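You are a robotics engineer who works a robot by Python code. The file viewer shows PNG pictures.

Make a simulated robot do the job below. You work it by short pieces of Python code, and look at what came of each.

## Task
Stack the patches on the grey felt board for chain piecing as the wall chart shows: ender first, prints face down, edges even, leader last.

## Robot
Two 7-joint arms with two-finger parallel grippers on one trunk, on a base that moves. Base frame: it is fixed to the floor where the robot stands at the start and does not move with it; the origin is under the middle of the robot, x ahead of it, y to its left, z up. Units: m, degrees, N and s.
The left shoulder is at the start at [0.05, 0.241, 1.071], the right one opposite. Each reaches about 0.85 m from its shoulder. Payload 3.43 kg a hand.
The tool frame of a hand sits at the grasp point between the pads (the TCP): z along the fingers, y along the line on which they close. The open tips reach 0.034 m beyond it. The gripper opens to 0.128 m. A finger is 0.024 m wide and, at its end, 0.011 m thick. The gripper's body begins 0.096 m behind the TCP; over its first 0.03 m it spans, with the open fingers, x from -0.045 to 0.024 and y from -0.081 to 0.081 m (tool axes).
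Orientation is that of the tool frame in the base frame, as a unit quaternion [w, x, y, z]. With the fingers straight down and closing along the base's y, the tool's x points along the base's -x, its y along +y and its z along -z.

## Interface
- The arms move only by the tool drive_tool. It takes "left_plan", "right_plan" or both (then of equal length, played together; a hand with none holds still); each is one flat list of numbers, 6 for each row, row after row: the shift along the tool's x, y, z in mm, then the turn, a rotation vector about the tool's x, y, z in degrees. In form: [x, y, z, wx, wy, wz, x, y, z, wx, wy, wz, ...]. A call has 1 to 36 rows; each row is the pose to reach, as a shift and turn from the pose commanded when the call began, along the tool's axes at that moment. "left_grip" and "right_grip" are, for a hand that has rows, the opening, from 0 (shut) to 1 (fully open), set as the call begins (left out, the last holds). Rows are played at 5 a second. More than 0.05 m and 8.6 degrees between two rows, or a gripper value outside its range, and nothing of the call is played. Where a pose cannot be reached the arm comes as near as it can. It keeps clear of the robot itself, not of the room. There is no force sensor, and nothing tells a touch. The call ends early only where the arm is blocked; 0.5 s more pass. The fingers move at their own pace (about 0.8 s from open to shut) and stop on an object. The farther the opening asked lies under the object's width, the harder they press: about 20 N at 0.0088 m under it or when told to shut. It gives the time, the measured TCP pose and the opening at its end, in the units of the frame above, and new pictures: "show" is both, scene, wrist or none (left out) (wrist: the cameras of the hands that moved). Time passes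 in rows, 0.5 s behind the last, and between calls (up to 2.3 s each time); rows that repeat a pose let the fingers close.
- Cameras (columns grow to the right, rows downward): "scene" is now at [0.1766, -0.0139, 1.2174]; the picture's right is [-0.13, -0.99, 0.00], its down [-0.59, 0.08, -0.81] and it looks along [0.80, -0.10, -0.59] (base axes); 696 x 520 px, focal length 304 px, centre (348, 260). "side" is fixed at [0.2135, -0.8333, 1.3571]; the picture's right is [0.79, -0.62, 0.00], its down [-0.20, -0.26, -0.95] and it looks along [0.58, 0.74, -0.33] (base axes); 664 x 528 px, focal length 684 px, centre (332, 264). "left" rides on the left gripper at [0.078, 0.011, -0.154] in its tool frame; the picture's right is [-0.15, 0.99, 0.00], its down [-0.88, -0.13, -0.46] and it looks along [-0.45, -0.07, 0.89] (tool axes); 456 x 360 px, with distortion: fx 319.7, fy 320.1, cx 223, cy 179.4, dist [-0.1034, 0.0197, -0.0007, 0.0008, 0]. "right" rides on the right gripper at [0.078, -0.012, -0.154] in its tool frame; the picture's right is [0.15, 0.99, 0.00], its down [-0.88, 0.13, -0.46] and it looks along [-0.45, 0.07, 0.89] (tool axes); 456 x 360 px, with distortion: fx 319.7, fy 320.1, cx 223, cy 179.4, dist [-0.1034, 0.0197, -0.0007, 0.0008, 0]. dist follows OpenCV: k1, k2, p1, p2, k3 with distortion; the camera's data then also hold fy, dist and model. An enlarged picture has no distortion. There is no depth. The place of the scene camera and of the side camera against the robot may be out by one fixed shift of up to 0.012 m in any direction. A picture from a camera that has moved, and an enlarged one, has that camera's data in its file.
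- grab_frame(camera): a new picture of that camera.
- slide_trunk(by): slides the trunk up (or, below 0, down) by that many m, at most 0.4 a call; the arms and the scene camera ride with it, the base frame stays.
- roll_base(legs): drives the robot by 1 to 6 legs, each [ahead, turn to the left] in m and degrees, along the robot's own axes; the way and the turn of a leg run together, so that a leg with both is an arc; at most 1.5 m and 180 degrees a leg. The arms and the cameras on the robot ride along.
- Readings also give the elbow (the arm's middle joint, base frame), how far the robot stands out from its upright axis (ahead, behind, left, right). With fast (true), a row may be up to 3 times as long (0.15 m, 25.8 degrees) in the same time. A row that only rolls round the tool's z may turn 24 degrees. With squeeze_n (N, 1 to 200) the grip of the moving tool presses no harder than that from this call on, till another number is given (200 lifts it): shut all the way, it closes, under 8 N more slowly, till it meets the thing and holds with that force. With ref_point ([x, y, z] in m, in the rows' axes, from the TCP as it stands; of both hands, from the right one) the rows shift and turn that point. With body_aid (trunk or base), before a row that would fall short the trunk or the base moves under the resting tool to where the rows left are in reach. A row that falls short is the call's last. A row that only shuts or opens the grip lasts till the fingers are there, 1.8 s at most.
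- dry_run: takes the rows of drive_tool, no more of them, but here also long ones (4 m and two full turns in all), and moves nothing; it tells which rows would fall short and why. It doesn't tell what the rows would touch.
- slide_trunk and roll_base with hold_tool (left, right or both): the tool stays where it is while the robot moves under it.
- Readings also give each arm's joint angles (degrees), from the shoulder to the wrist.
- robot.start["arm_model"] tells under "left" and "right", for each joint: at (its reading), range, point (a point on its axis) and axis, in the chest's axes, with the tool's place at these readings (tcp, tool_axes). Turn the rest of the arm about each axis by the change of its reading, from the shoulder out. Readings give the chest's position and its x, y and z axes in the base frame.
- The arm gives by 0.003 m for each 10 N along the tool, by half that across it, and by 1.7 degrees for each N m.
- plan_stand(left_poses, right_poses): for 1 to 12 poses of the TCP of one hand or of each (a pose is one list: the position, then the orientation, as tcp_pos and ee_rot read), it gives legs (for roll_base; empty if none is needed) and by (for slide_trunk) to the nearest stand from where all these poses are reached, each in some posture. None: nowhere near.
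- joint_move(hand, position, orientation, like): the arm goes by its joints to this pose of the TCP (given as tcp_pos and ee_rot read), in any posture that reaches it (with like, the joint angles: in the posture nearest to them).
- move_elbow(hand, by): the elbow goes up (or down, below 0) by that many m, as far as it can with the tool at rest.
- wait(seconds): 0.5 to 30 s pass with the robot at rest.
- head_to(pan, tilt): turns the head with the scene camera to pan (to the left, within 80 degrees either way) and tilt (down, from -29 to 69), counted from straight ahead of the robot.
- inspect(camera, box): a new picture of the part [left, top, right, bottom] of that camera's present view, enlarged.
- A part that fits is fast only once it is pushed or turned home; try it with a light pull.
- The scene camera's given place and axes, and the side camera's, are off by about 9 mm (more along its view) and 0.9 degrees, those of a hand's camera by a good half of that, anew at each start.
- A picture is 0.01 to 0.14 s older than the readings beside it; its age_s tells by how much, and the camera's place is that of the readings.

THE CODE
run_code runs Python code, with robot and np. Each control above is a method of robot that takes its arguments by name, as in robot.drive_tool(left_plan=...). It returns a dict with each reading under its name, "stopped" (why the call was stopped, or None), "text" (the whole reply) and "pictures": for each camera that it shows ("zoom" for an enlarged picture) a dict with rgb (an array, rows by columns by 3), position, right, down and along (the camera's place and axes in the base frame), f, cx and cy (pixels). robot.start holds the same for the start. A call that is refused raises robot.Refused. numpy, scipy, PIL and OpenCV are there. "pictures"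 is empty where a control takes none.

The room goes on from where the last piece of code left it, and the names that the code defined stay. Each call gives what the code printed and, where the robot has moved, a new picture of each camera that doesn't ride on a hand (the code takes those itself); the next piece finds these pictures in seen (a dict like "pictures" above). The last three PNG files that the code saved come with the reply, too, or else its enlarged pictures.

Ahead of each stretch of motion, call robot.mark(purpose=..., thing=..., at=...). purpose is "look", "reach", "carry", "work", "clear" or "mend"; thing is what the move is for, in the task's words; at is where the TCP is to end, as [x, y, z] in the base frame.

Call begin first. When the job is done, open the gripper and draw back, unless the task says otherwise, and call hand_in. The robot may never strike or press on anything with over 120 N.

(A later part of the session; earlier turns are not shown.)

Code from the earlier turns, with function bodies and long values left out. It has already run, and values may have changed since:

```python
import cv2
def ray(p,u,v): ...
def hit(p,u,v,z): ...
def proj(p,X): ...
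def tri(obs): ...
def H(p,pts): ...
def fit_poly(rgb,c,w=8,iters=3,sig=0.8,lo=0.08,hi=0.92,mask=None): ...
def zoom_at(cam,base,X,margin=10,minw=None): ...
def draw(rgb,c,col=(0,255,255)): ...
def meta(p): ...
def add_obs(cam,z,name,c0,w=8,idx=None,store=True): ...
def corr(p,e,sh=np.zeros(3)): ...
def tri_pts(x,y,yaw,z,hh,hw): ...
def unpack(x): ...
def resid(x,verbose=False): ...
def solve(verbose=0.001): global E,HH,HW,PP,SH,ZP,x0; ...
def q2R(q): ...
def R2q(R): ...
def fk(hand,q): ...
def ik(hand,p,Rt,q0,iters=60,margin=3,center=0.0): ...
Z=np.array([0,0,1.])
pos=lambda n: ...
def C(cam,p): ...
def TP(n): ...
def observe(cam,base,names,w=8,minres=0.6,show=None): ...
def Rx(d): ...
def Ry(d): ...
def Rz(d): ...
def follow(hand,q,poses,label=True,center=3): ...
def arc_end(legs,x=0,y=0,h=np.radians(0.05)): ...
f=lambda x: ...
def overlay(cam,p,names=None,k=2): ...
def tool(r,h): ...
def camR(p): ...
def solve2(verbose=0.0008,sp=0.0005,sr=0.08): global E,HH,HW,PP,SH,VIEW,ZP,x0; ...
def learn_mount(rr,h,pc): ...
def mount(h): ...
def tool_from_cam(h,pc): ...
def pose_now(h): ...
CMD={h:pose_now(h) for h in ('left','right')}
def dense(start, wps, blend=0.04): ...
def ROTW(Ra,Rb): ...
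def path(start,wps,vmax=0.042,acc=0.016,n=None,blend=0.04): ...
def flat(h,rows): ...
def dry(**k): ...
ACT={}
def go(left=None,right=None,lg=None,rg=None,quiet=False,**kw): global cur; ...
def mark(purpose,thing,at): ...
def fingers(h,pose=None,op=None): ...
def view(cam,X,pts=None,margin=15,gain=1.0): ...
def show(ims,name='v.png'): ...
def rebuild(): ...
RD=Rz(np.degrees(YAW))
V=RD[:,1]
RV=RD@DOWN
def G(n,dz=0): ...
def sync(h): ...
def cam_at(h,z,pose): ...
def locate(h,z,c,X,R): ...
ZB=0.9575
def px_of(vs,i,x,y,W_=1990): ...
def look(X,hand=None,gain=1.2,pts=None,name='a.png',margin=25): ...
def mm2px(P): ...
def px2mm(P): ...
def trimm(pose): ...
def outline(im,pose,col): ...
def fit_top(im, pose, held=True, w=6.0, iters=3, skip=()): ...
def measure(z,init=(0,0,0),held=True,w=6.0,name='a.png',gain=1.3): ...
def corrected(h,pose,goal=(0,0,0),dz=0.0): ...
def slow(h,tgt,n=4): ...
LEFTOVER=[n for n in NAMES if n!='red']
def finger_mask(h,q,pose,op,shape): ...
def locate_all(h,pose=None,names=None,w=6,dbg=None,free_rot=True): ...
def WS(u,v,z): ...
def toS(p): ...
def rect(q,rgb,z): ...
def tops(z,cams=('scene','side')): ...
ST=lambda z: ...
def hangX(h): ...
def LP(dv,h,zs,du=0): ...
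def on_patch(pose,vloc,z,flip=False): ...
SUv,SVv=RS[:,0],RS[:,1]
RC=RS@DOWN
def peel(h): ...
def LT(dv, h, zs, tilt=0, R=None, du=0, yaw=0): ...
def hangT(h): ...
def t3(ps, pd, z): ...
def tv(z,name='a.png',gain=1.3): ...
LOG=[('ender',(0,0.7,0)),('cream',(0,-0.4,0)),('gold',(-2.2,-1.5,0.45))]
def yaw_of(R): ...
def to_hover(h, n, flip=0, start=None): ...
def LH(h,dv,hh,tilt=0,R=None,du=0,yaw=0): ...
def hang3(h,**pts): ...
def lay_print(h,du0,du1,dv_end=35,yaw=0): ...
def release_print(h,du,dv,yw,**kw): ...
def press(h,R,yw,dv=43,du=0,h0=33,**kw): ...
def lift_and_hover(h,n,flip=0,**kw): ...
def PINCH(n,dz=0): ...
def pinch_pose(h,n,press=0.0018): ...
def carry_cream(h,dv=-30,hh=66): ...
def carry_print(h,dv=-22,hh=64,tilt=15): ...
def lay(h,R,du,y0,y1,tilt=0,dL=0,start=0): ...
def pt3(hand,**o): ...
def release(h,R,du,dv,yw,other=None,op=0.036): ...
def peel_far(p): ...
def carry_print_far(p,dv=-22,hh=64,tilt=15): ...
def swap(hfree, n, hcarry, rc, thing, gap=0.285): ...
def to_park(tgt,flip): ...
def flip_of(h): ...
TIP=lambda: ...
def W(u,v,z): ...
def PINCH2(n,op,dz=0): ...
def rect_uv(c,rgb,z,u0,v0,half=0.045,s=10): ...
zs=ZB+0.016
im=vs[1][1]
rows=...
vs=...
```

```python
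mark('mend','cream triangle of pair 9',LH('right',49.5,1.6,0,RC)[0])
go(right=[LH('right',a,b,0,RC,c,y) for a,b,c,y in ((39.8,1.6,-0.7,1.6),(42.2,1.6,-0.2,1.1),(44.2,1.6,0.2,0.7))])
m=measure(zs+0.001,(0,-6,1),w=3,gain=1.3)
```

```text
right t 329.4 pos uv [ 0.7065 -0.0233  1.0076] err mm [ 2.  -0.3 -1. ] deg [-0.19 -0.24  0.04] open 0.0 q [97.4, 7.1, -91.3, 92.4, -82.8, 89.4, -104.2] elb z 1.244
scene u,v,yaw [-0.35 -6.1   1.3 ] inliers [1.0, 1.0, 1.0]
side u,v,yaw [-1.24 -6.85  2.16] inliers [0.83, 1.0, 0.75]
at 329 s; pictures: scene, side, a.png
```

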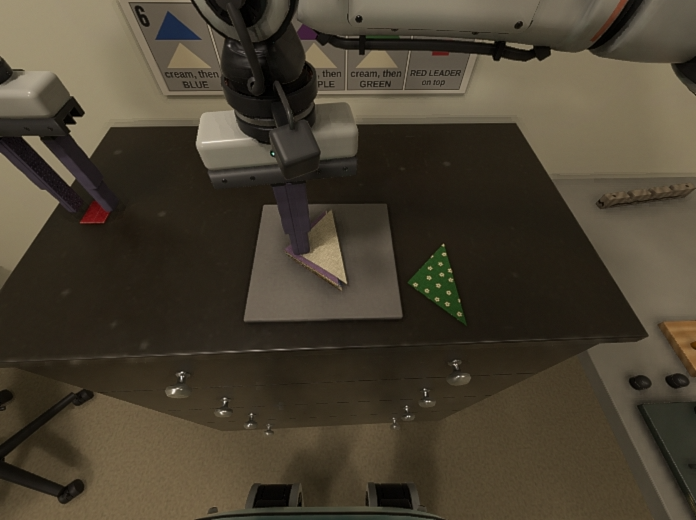

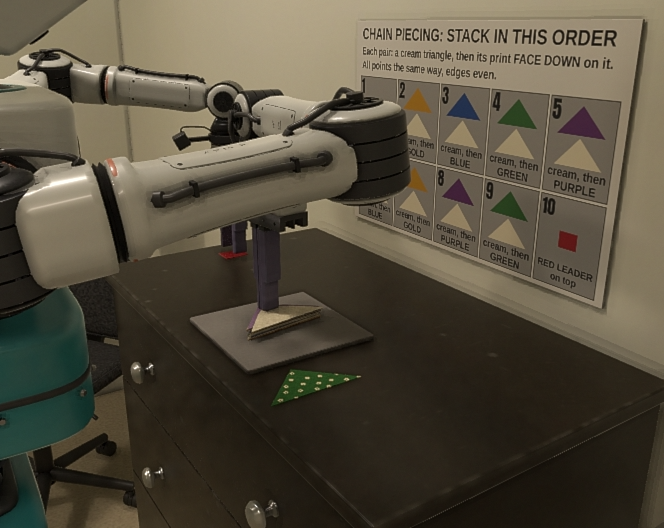

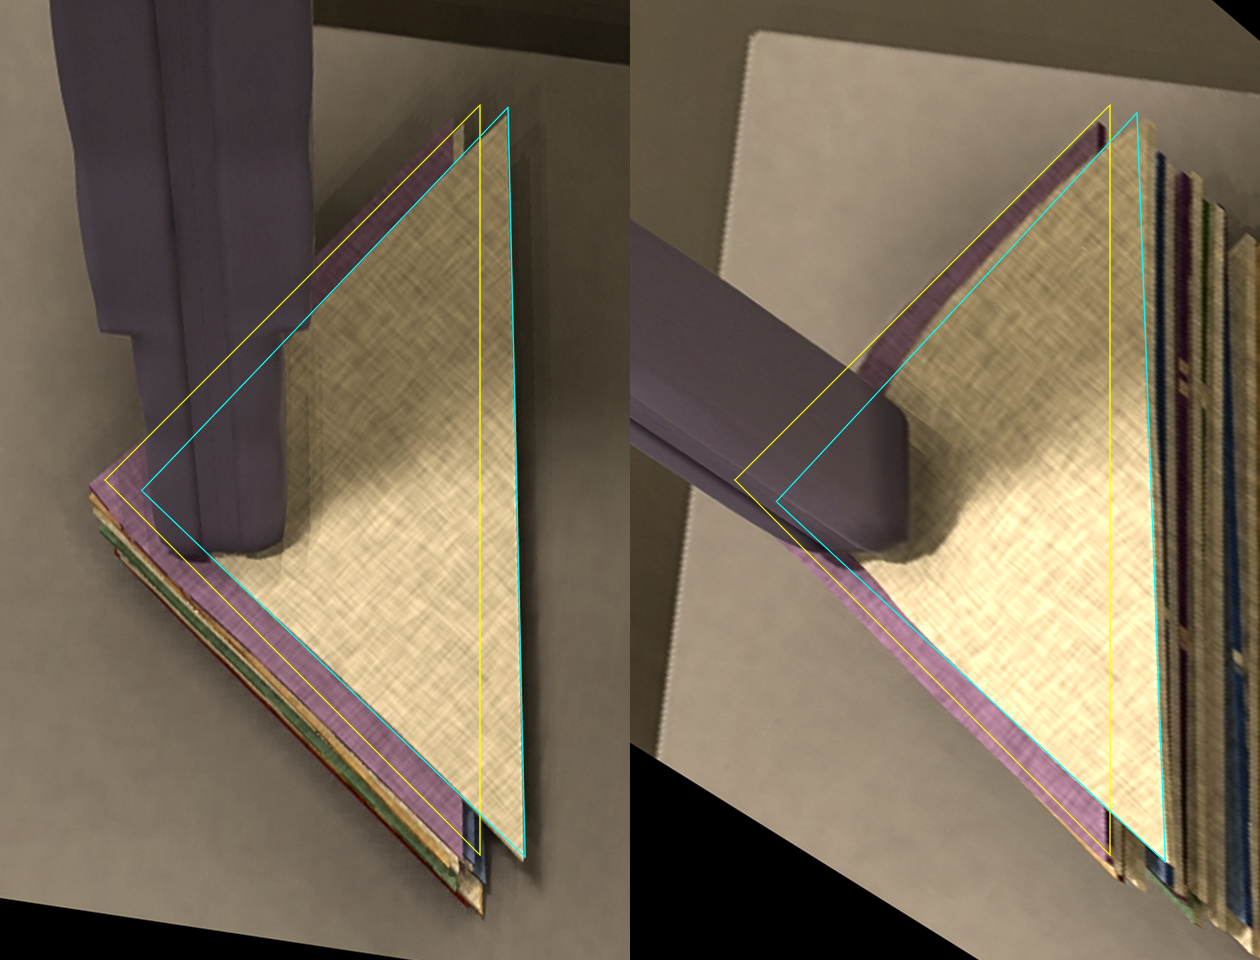

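```python
go(right=[LH('right',a,b,0,RC,c,y) for a,b,c,y in ((42.3,1.6,0.2,0.7),(40.2,1.6,0.1,0.7),(38.8,1.6,0,0.7))])
m=measure(zs+0.001,(0,-10,1.3),w=3,gain=1.3)
```

```text
right t 330.4 pos uv [ 0.7054 -0.0282  1.0091] err mm [0.5 0.2 0.5] deg [-0.03 -0.2   0.14] open 0.0 q [97.4, 8.0, -91.3, 93.2, -82.9, 89.4, -104.5] elb z 1.2498
scene u,v,yaw [ -0.62 -10.42   1.02] inliers [1.0, 0.33, 0.7]
side u,v,yaw [ 0.35 -9.21  2.37] inliers [0.5, 1.0, 0.74]
at 330 s; pictures: scene, side, a.png
```

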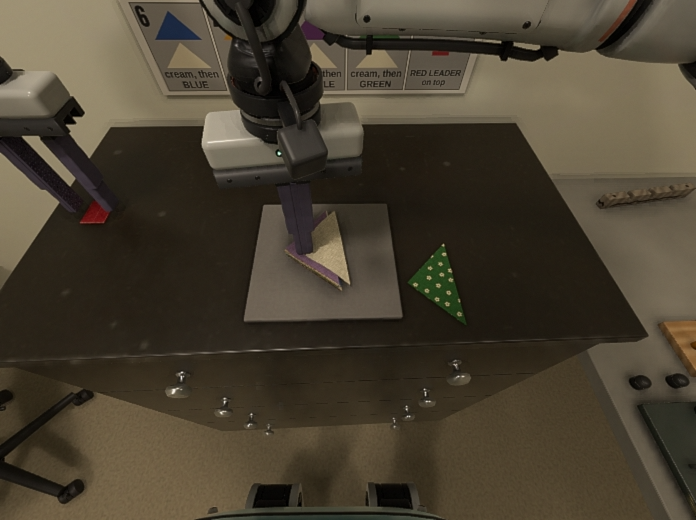

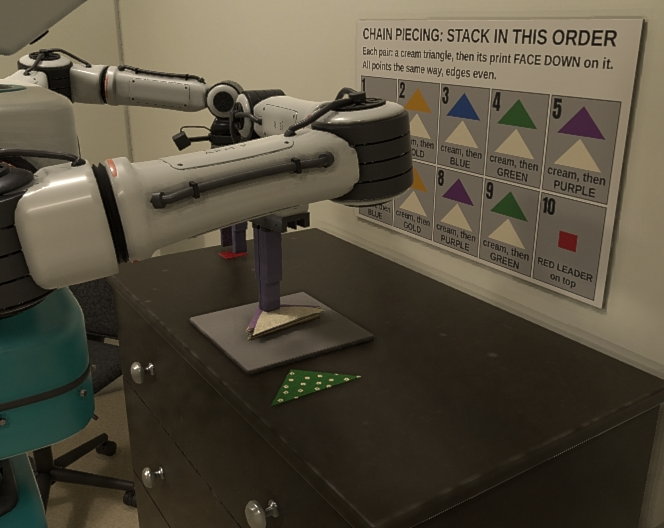

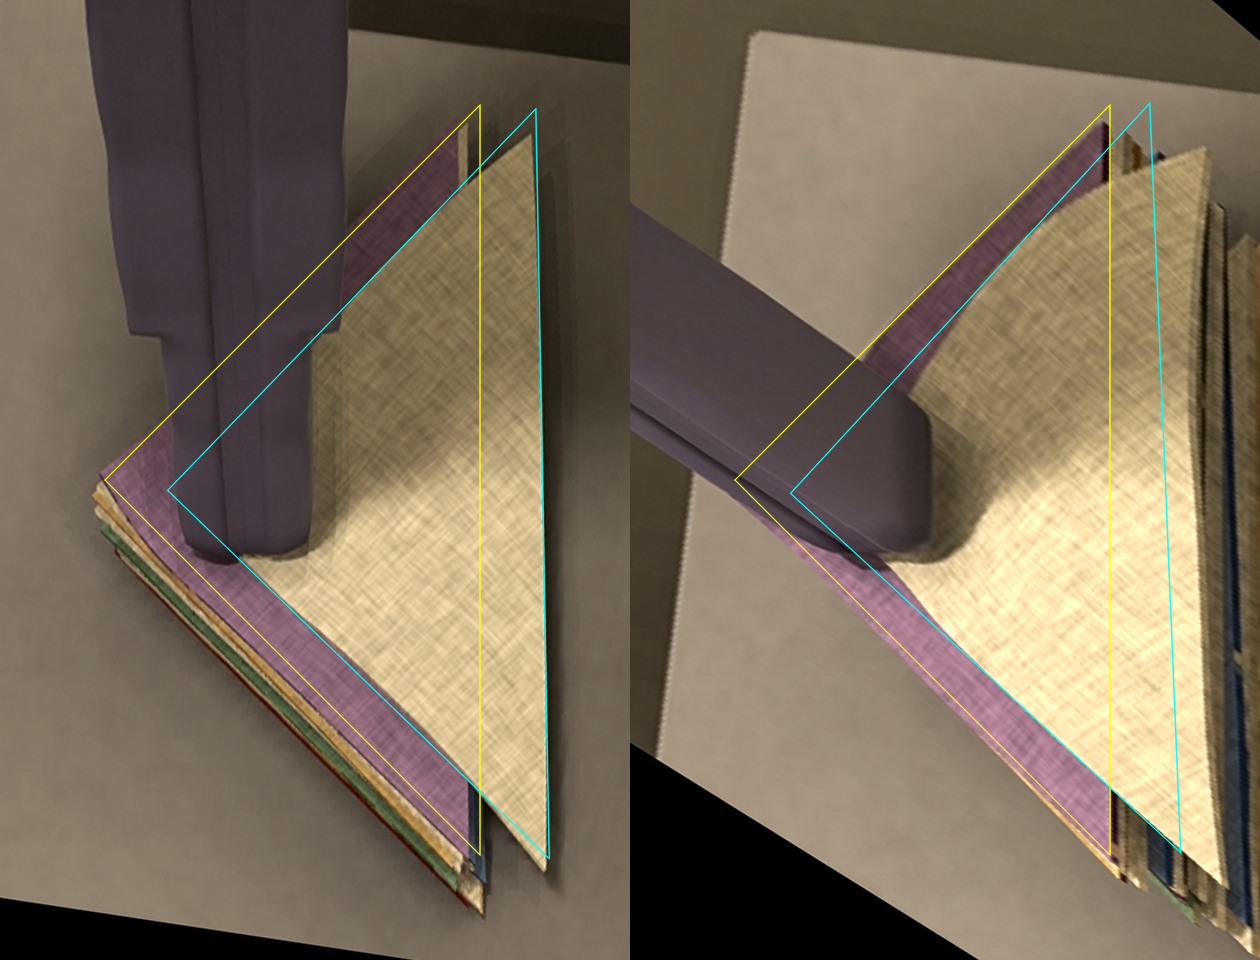

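```python
go(right=[LH('right',a,b,0,RC,c,y) for a,b,c,y in ((38.3,5,0,0.7),(36,9,0,0.7),(31.5,9.5,0,0.7),(29,7,0,0.7))])
tv(zs+0.001,'b.png')
vs=look(np.array([WS(0,0.06,zs),WS(0,0.04,zs+0.02),WS(-0.02,0.028,zs),WS(0.02,0.028,zs)]),'right',margin=6,name='c.png',gain=1.3)
```

```text
right t 331.7 pos uv [ 0.7068 -0.0377  1.0133] err mm [ 0.7  0.4 -0.7] deg [-0.07 -0.25  0.11] open 0.0 q [97.9, 9.8, -90.8, 94.5, -82.5, 89.9, -104.9] elb z 1.2463
at 332 s; pictures: scene, side, b.png, c.png
```

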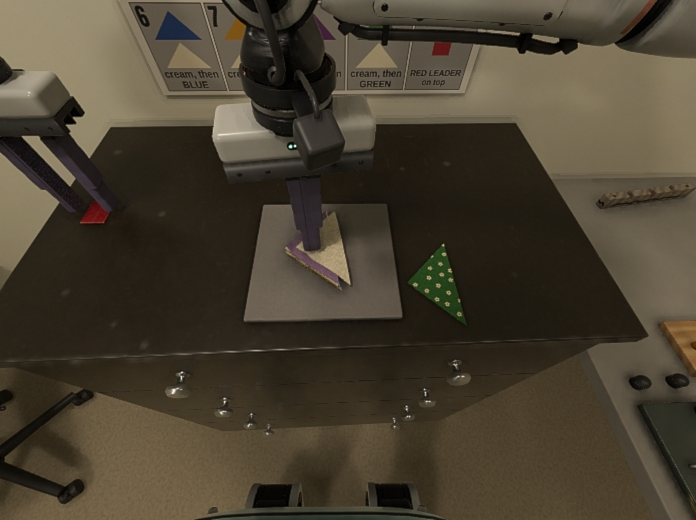

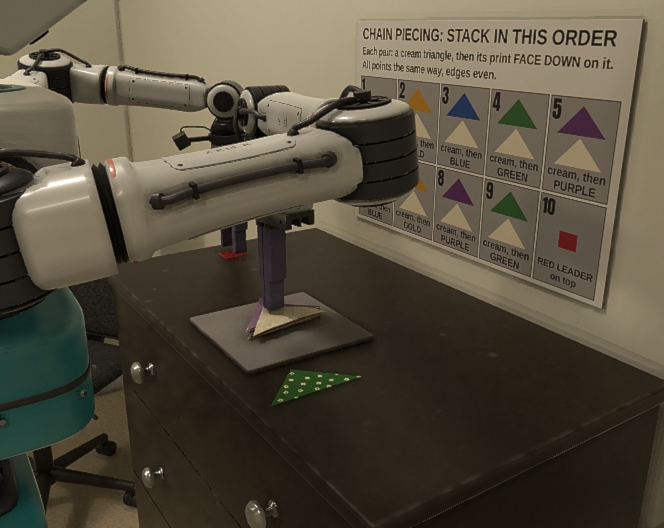

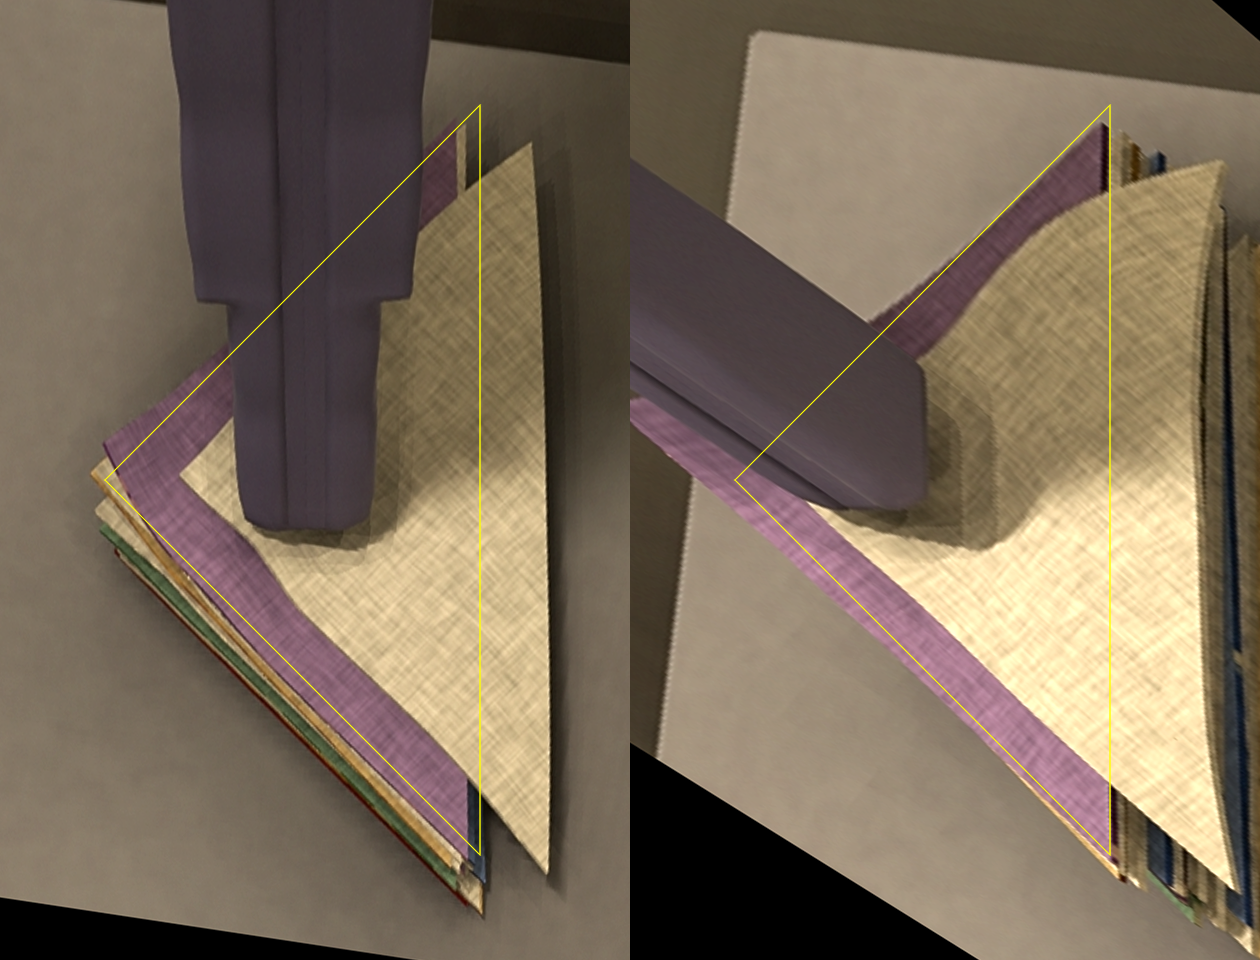

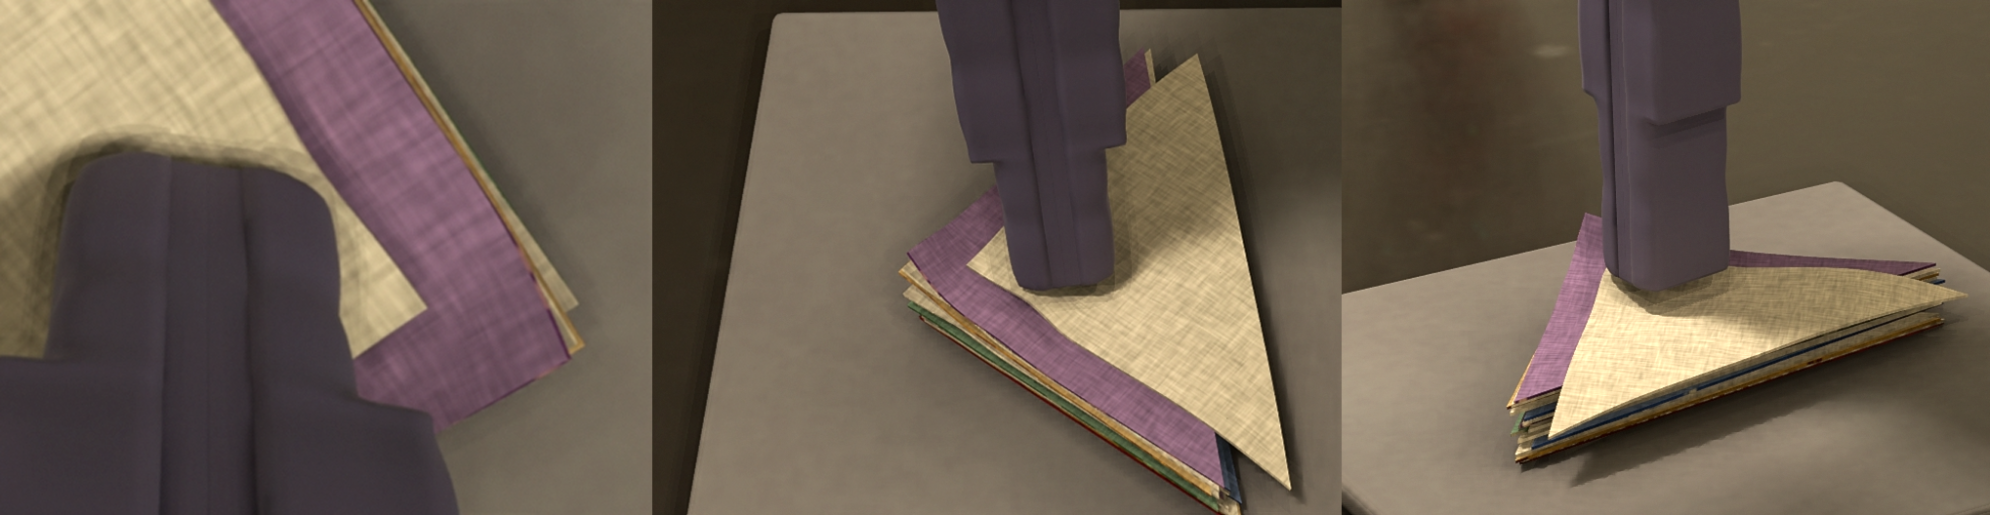

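```python
mark('mend','cream triangle of pair 9: push its edge even',LH('right',-10,-6,0,RC)[0])
rows=[LH('right',a,b,0,RC,0,0.7) for a,b in ((27,12),(16,16),(-2,16),(-19,12),(-26,4),(-26,-4),(-24,-8),(-21,-8),(-18.5,-7.5),(-16.5,-7))]
d=dry(right=rows); assert 'every row' in d['text']
go(right=rows)
tv(zs+0.001,'b.png'); vs=look(ST(zs),'right')
```

```text
every row is in reach
right t 333.9 pos uv [ 0.7118 -0.0824  1.0007] err mm [0.7 0.9 0.7] deg [-0.15 -0.15  0.04] open 0.0 q [97.3, 17.5, -92.5, 99.7, -83.4, 88.6, -107.5] elb z 1.2415
at 334 s; pictures: scene, side, b.png, a.png
```

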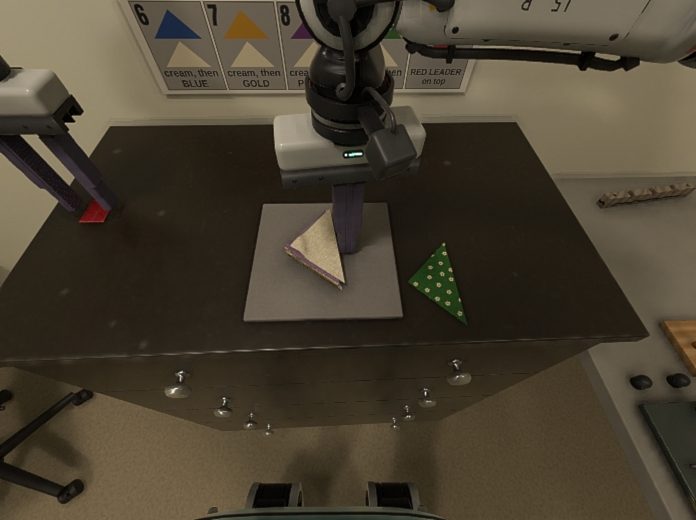

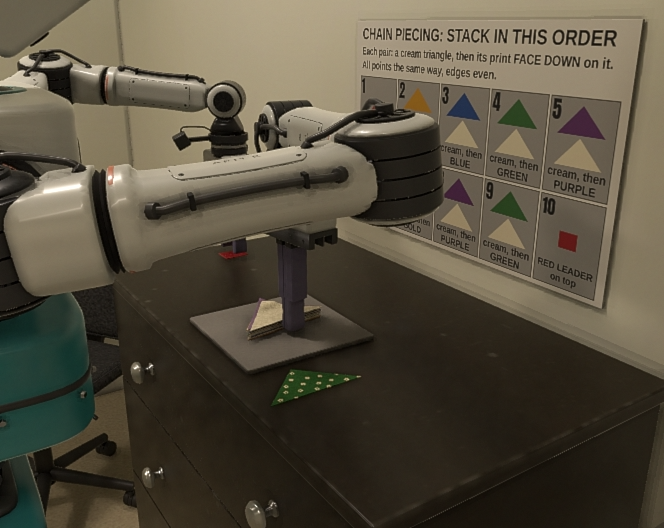

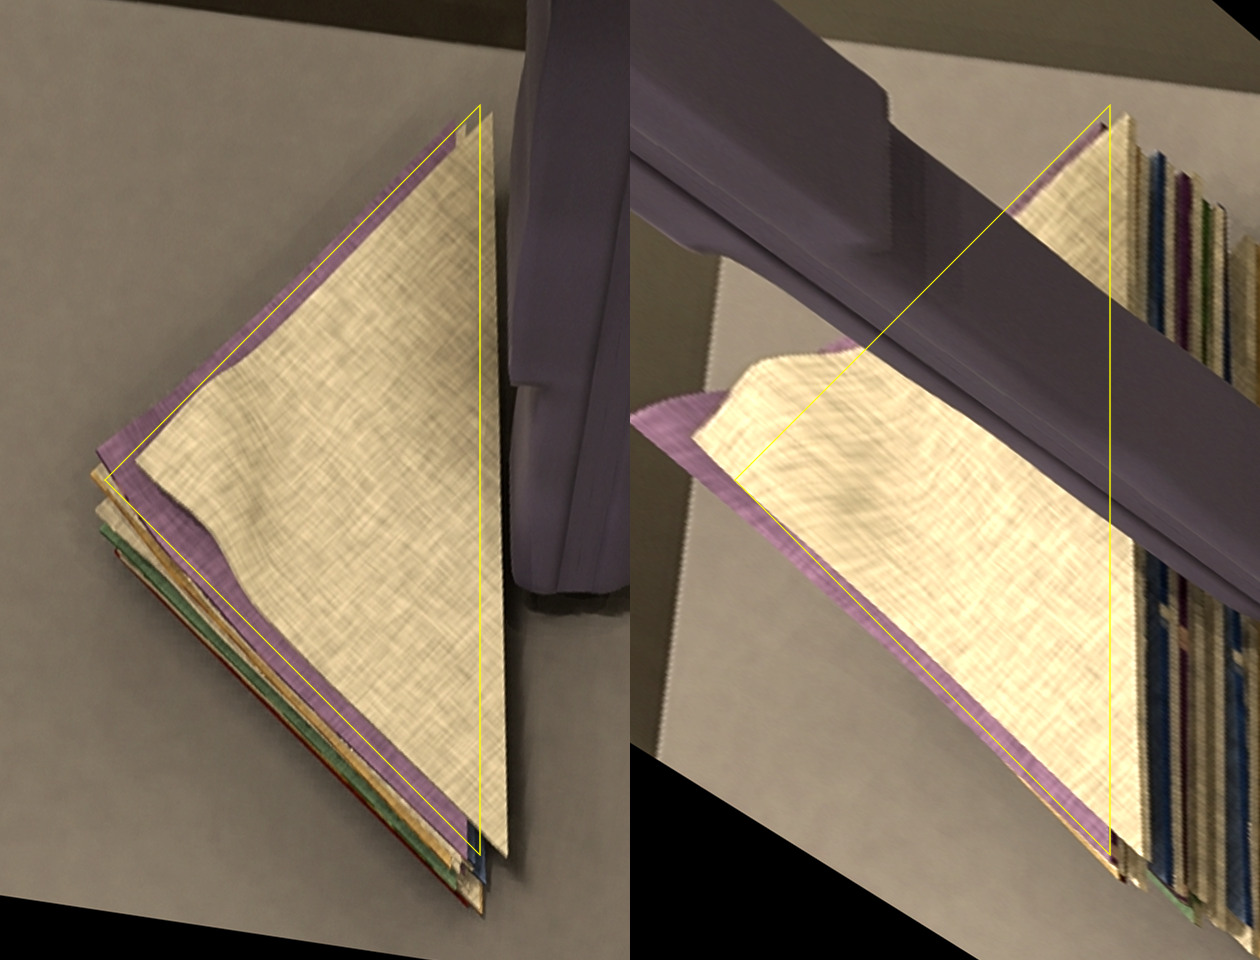

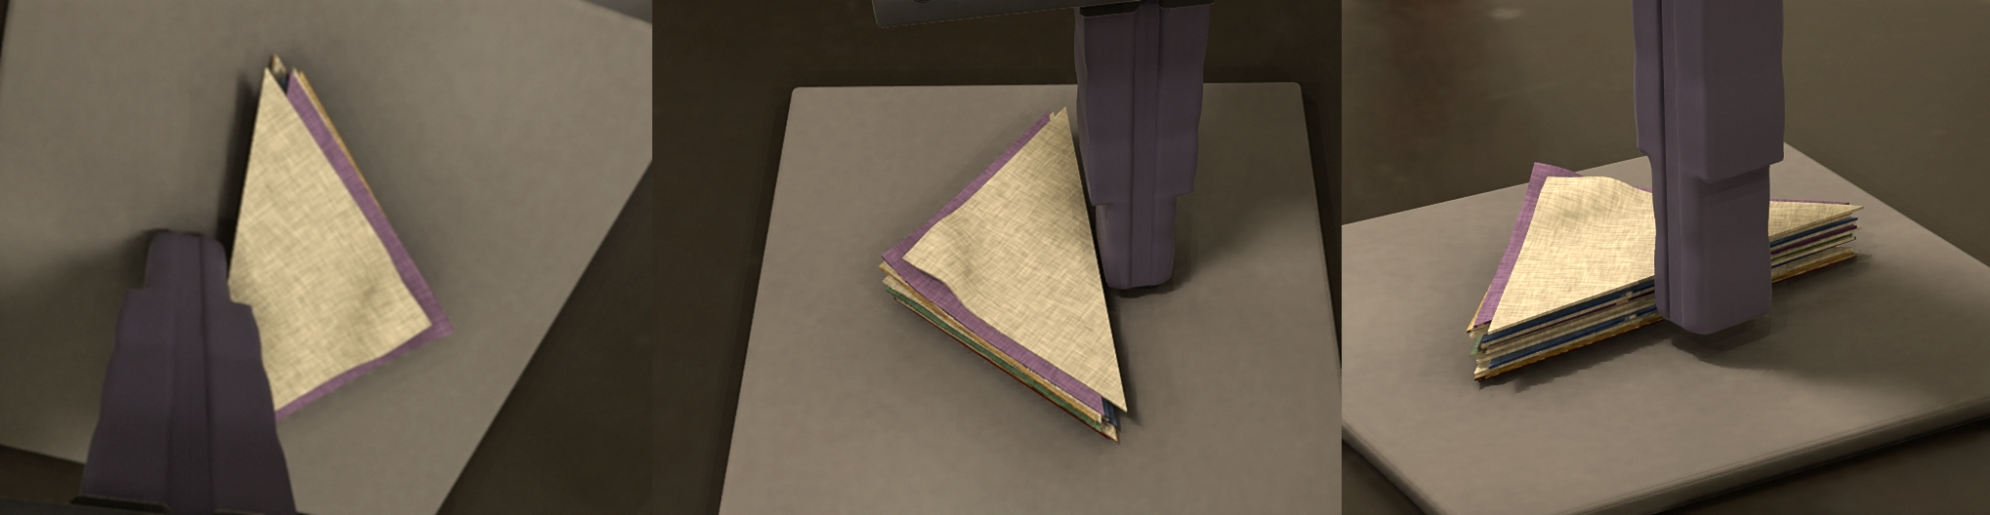

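```python
go(right=[LH('right',a,b,0,RC,0,0.7) for a,b in ((-14.6,-6),(-13.0,-5.5))])
tv(zs+0.001,'b.png')
```

```text
right t 334.6 pos uv [ 0.7111 -0.08    1.0015] err mm [ 0.3 -0.2  0. ] deg [-0.04 -0.28  0.07] open 0.0 q [97.4, 17.1, -92.3, 99.6, -83.2, 88.7, -107.3] elb z 1.2407
at 335 s; pictures: scene, side, b.png
```

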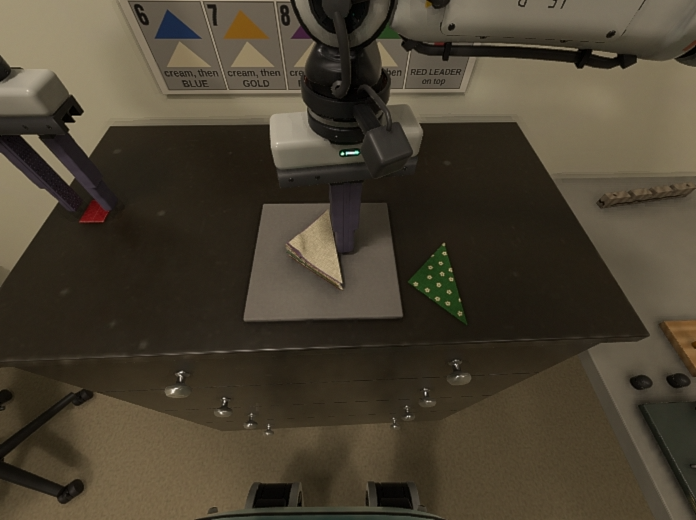

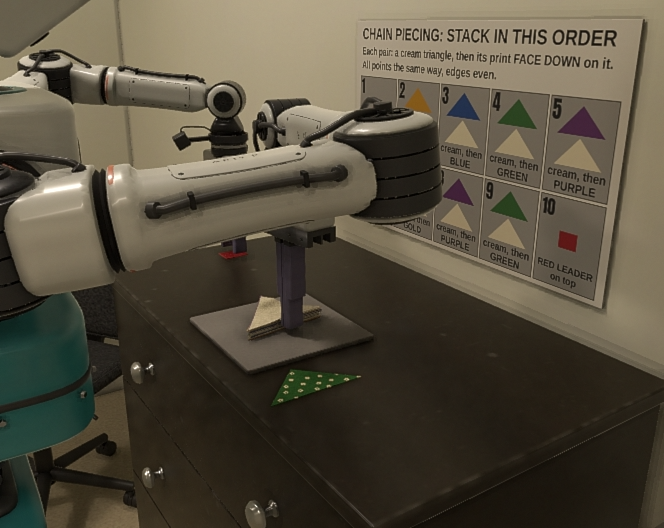

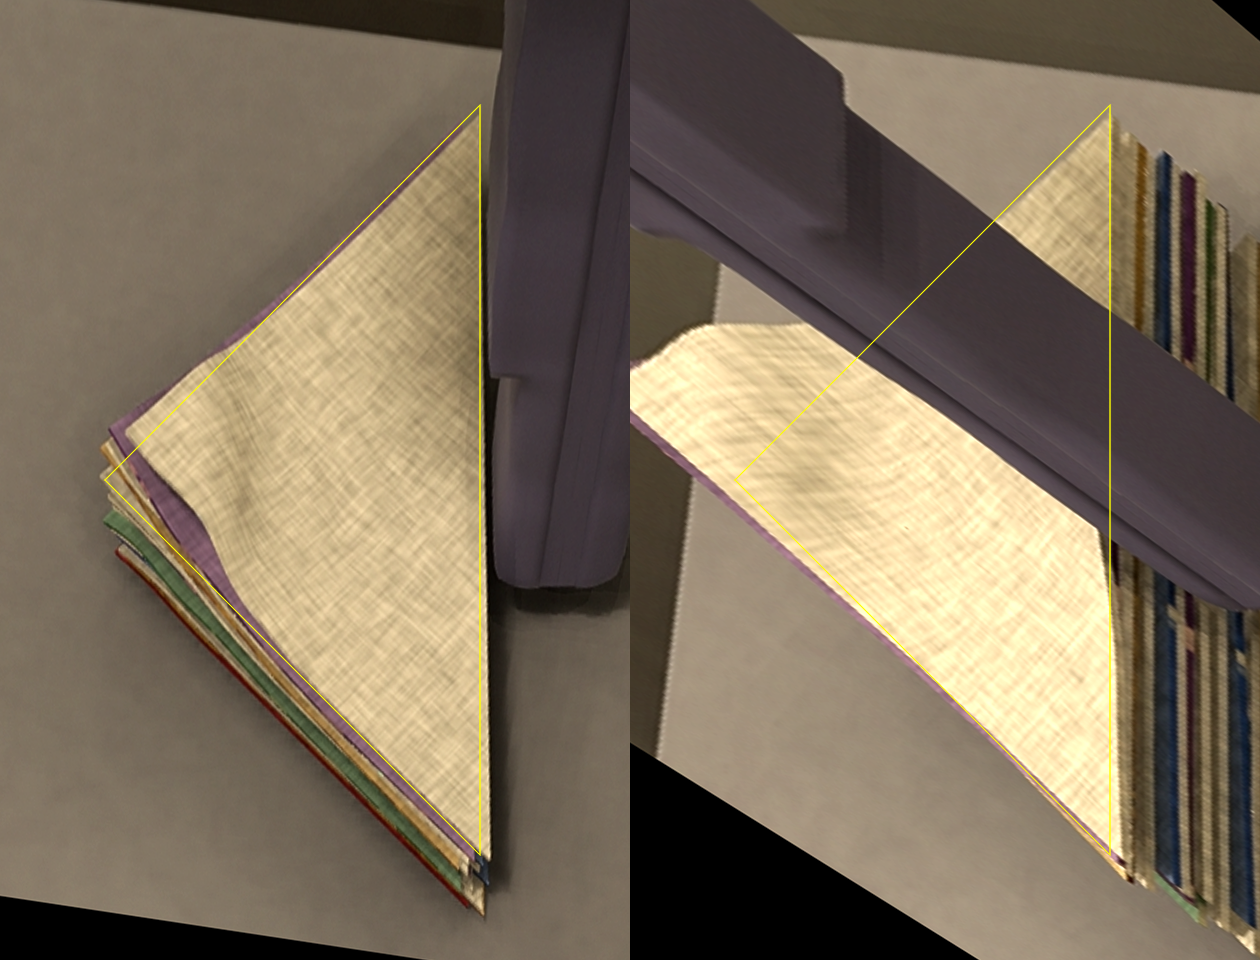

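```python
LOG.append(('cream',(-0.5,-0.8,0.8)))
OP1=0.028
p,R=CMD['right']; tgt=PINCH2('greenR1',OP1,0.014)
first=[(p-SVv*0.006+Z*0.001,R),(p-SVv*0.020+Z*0.006,R)]
rf=path(first[-1],[(tgt+Z*0.022+V*0.01,RV,0.03),(tgt,RV)],vmax=0.035)
print(len(rf),[((r[0]@RD)*1000).round().tolist() for r in first+rf]); d=dry(right=first+rf); assert 'every row' in d['text']
mark('reach','green print of pair 9',PINCH2('greenR1',OP1))
go(right=first,quiet=True)
go(right=rf,rg=OP1)
off=locate_all('right')
tv(zs,'b.png',gain=1.3)
X=np.array([W(0.64,-0.14,ZB),W(0.68,-0.14,ZB),W(0.64,-0.20,ZB),W(0.68,-0.20,ZB+0.02)])
vs=look(X,'right',margin=10,gain=1.4)
```

```text
5 [[711.0, -86.0, 1002.0], [713.0, -100.0, 1007.0], [707.0, -107.0, 1009.0], [692.0, -126.0, 1012.0], [671.0, -153.0, 1016.0], [662.0, -170.0, 1004.0], [661.0, -174.0, 998.0]]
every row is in reach
right t 336.8 pos uv [ 0.6611 -0.1732  0.9986] err mm [0.  0.8 1. ] deg [ 0.32  0.21 -0.03] open 0.0281 q [97.3, 36.9, -92.0, 119.7, -83.5, 88.9, -99.6] elb z 1.2378
right true-cmd mm [0.48 0.35 0.74] deg [ 0.   -0.   -0.02] n 50 med px 0.11
at 337 s; pictures: scene, side, b.png, a.png
```

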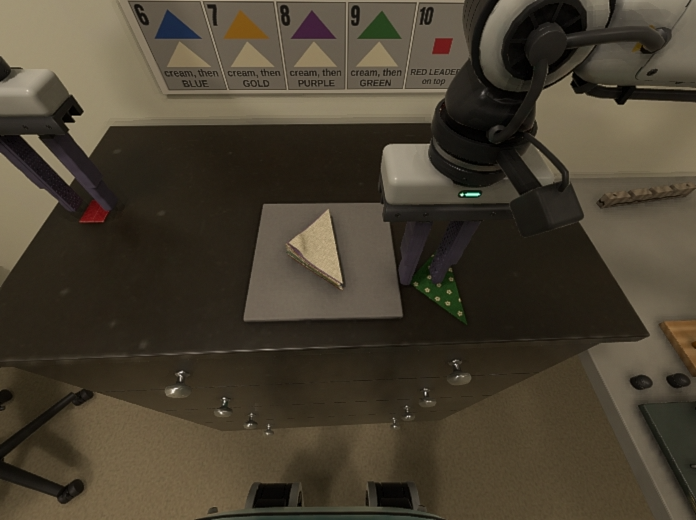

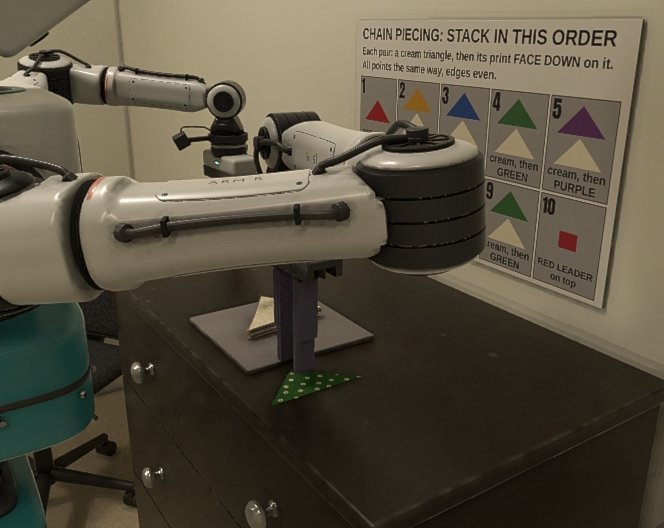

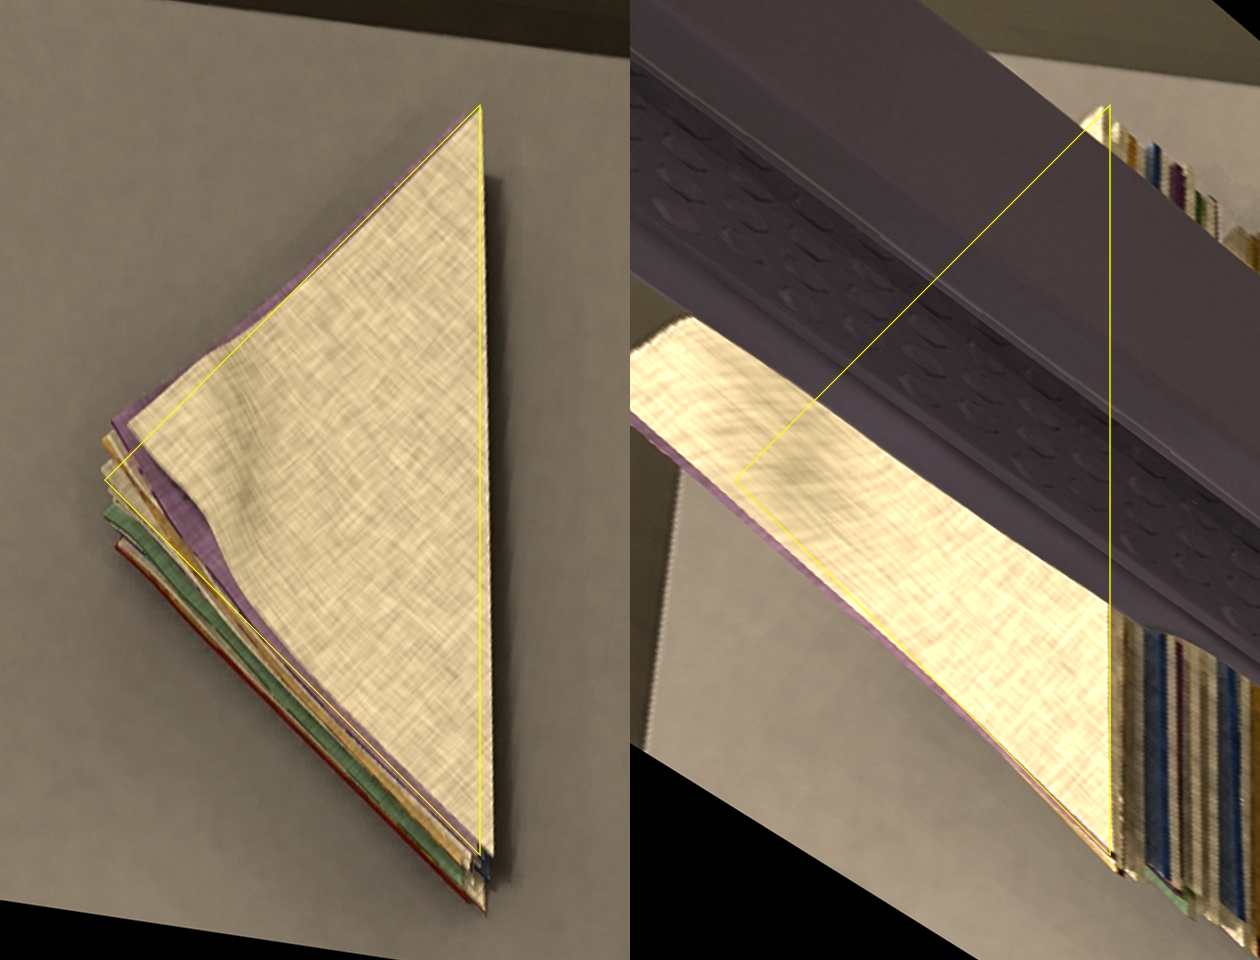

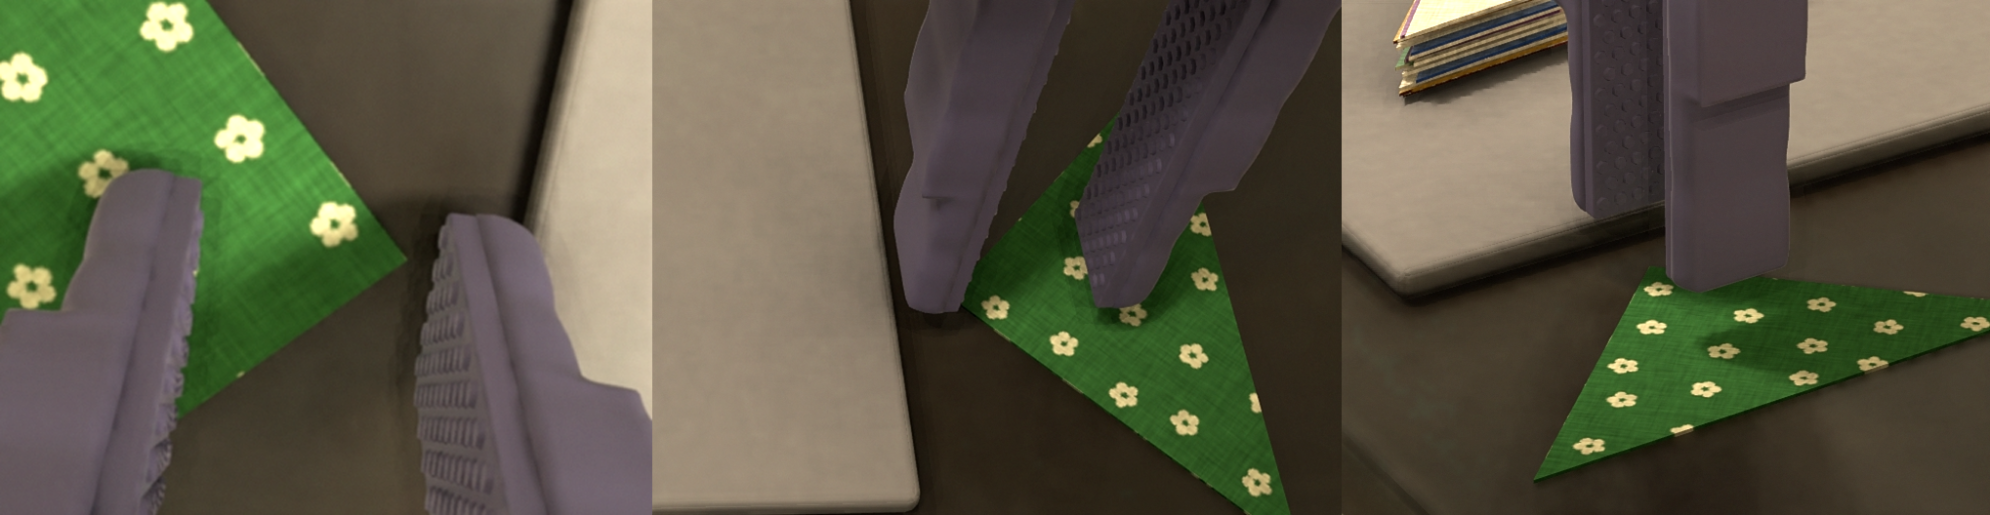

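```python
pzR=PINCH2('greenR1',OP1)-off-Z*0.0018-V*0.0010
go(right=path(CMD['right'],[(pzR,RV)],n=4))
vs=look(X,'right',margin=10,gain=1.4)
if abs(ACT['right'][0][2]-0.9855)<0.003:
    go(right=[(pzR,RV)],rg=0.0); LEFTOVER.remove('greenR1')
    X=np.array([*TP('greenR1')]); show([view(c_,X,None,gain=1.5,margin=20)[1] for c_ in ('right','scene','side')],'c.png')
```

```text
right t 337.9 pos uv [ 0.662  -0.1736  0.9848] err mm [1.4 1.8 3.8] deg [-0.1  -0.09 -0.08] open 0.0281 q [96.7, 36.6, -94.1, 119.9, -85.4, 87.3, -99.3] elb z 1.2342
right t 338.7 pos uv [ 0.6629 -0.1762  0.9858] err mm [ 2.3 -0.9  4.8] deg [-0.5  -0.36 -0.16] open 0.0019 q [96.9, 36.6, -94.2, 120.1, -85.6, 87.5, -98.9] elb z 1.2321
at 339 s; pictures: scene, side, a.png, c.png
```

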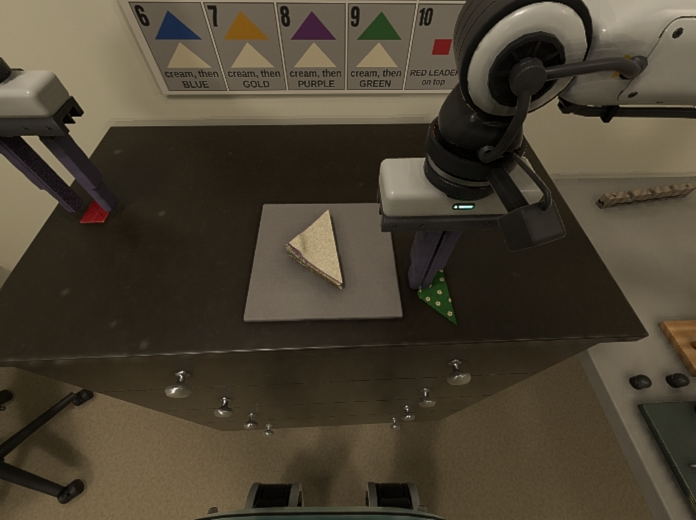

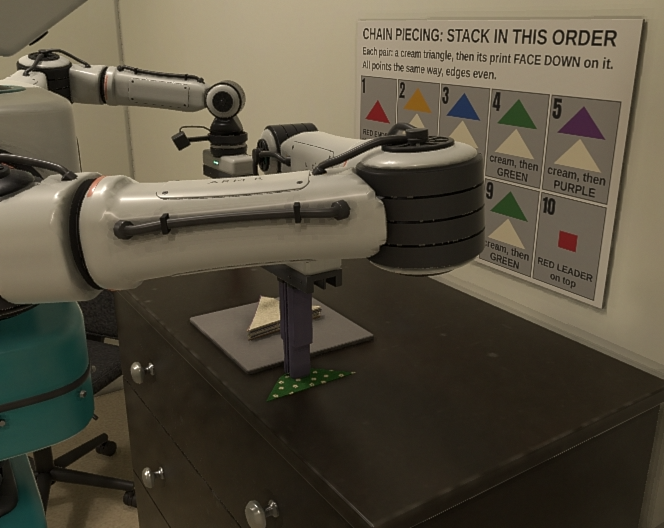

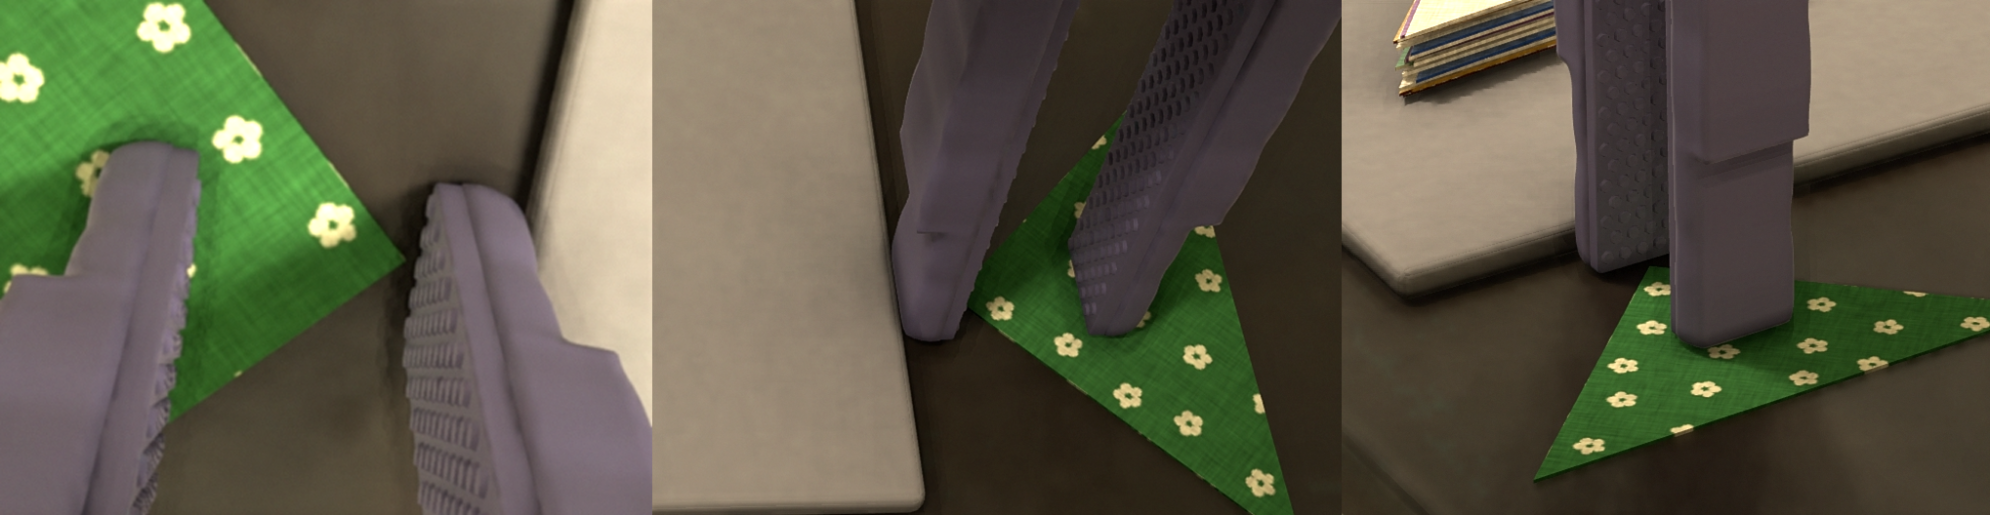

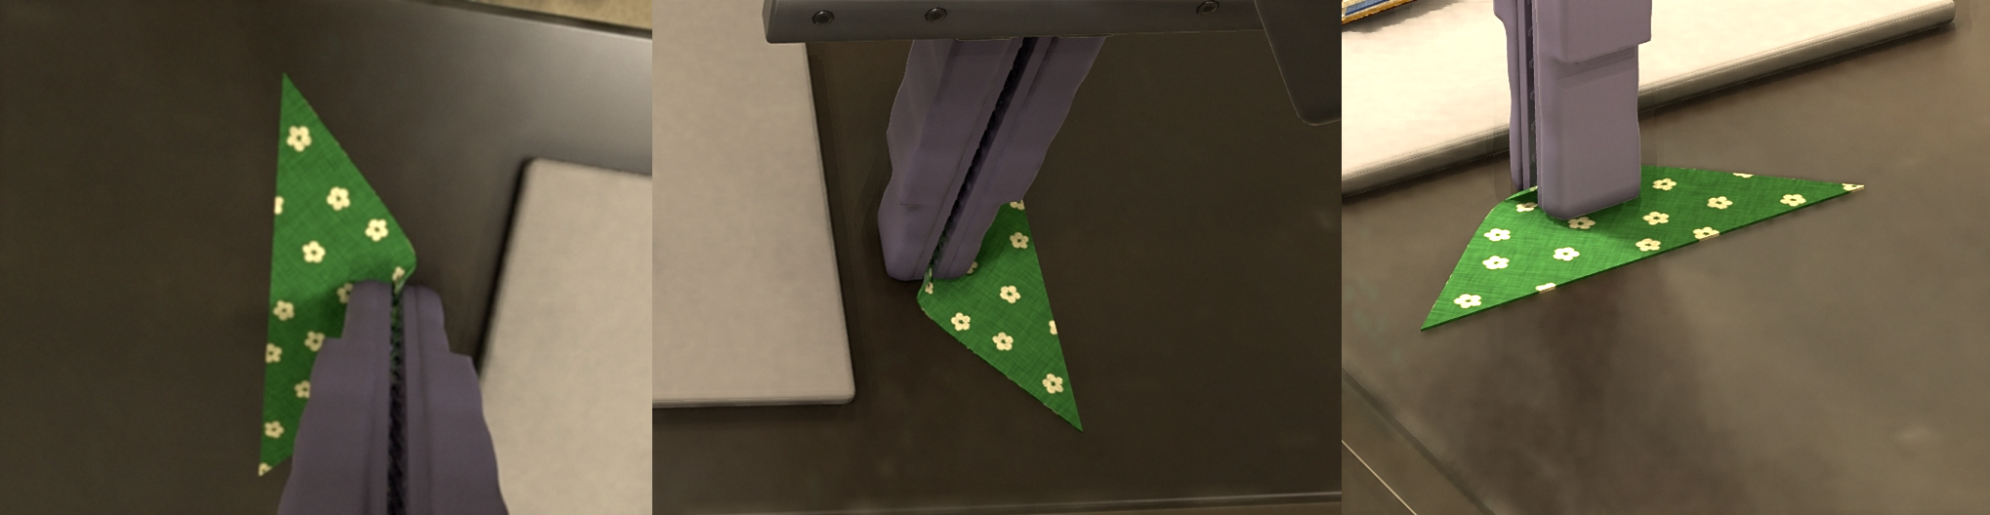

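```python
rr=carry_print('right',dv=-26,hh=62,tilt=20); print(len(rr)); d=dry(right=rr); assert 'every row' in d['text']
mark('carry','green print of pair 9',rr[-1][0])
go(right=rr)
vs=look(hangT('right'),'right',margin=10,gain=1.5)
```

```text
30
every row is in reach
right t 345.0 pos uv [ 0.7111 -0.0794  1.066 ] err mm [ 0.1  1.8 -0.9] deg [-0.07 -0.25 -0.21] open 0.0018 q [119.7, 0.2, -108.5, 88.0, -65.5, 94.1, 70.6] elb z 1.353
at 345 s; pictures: scene, side, a.png
```

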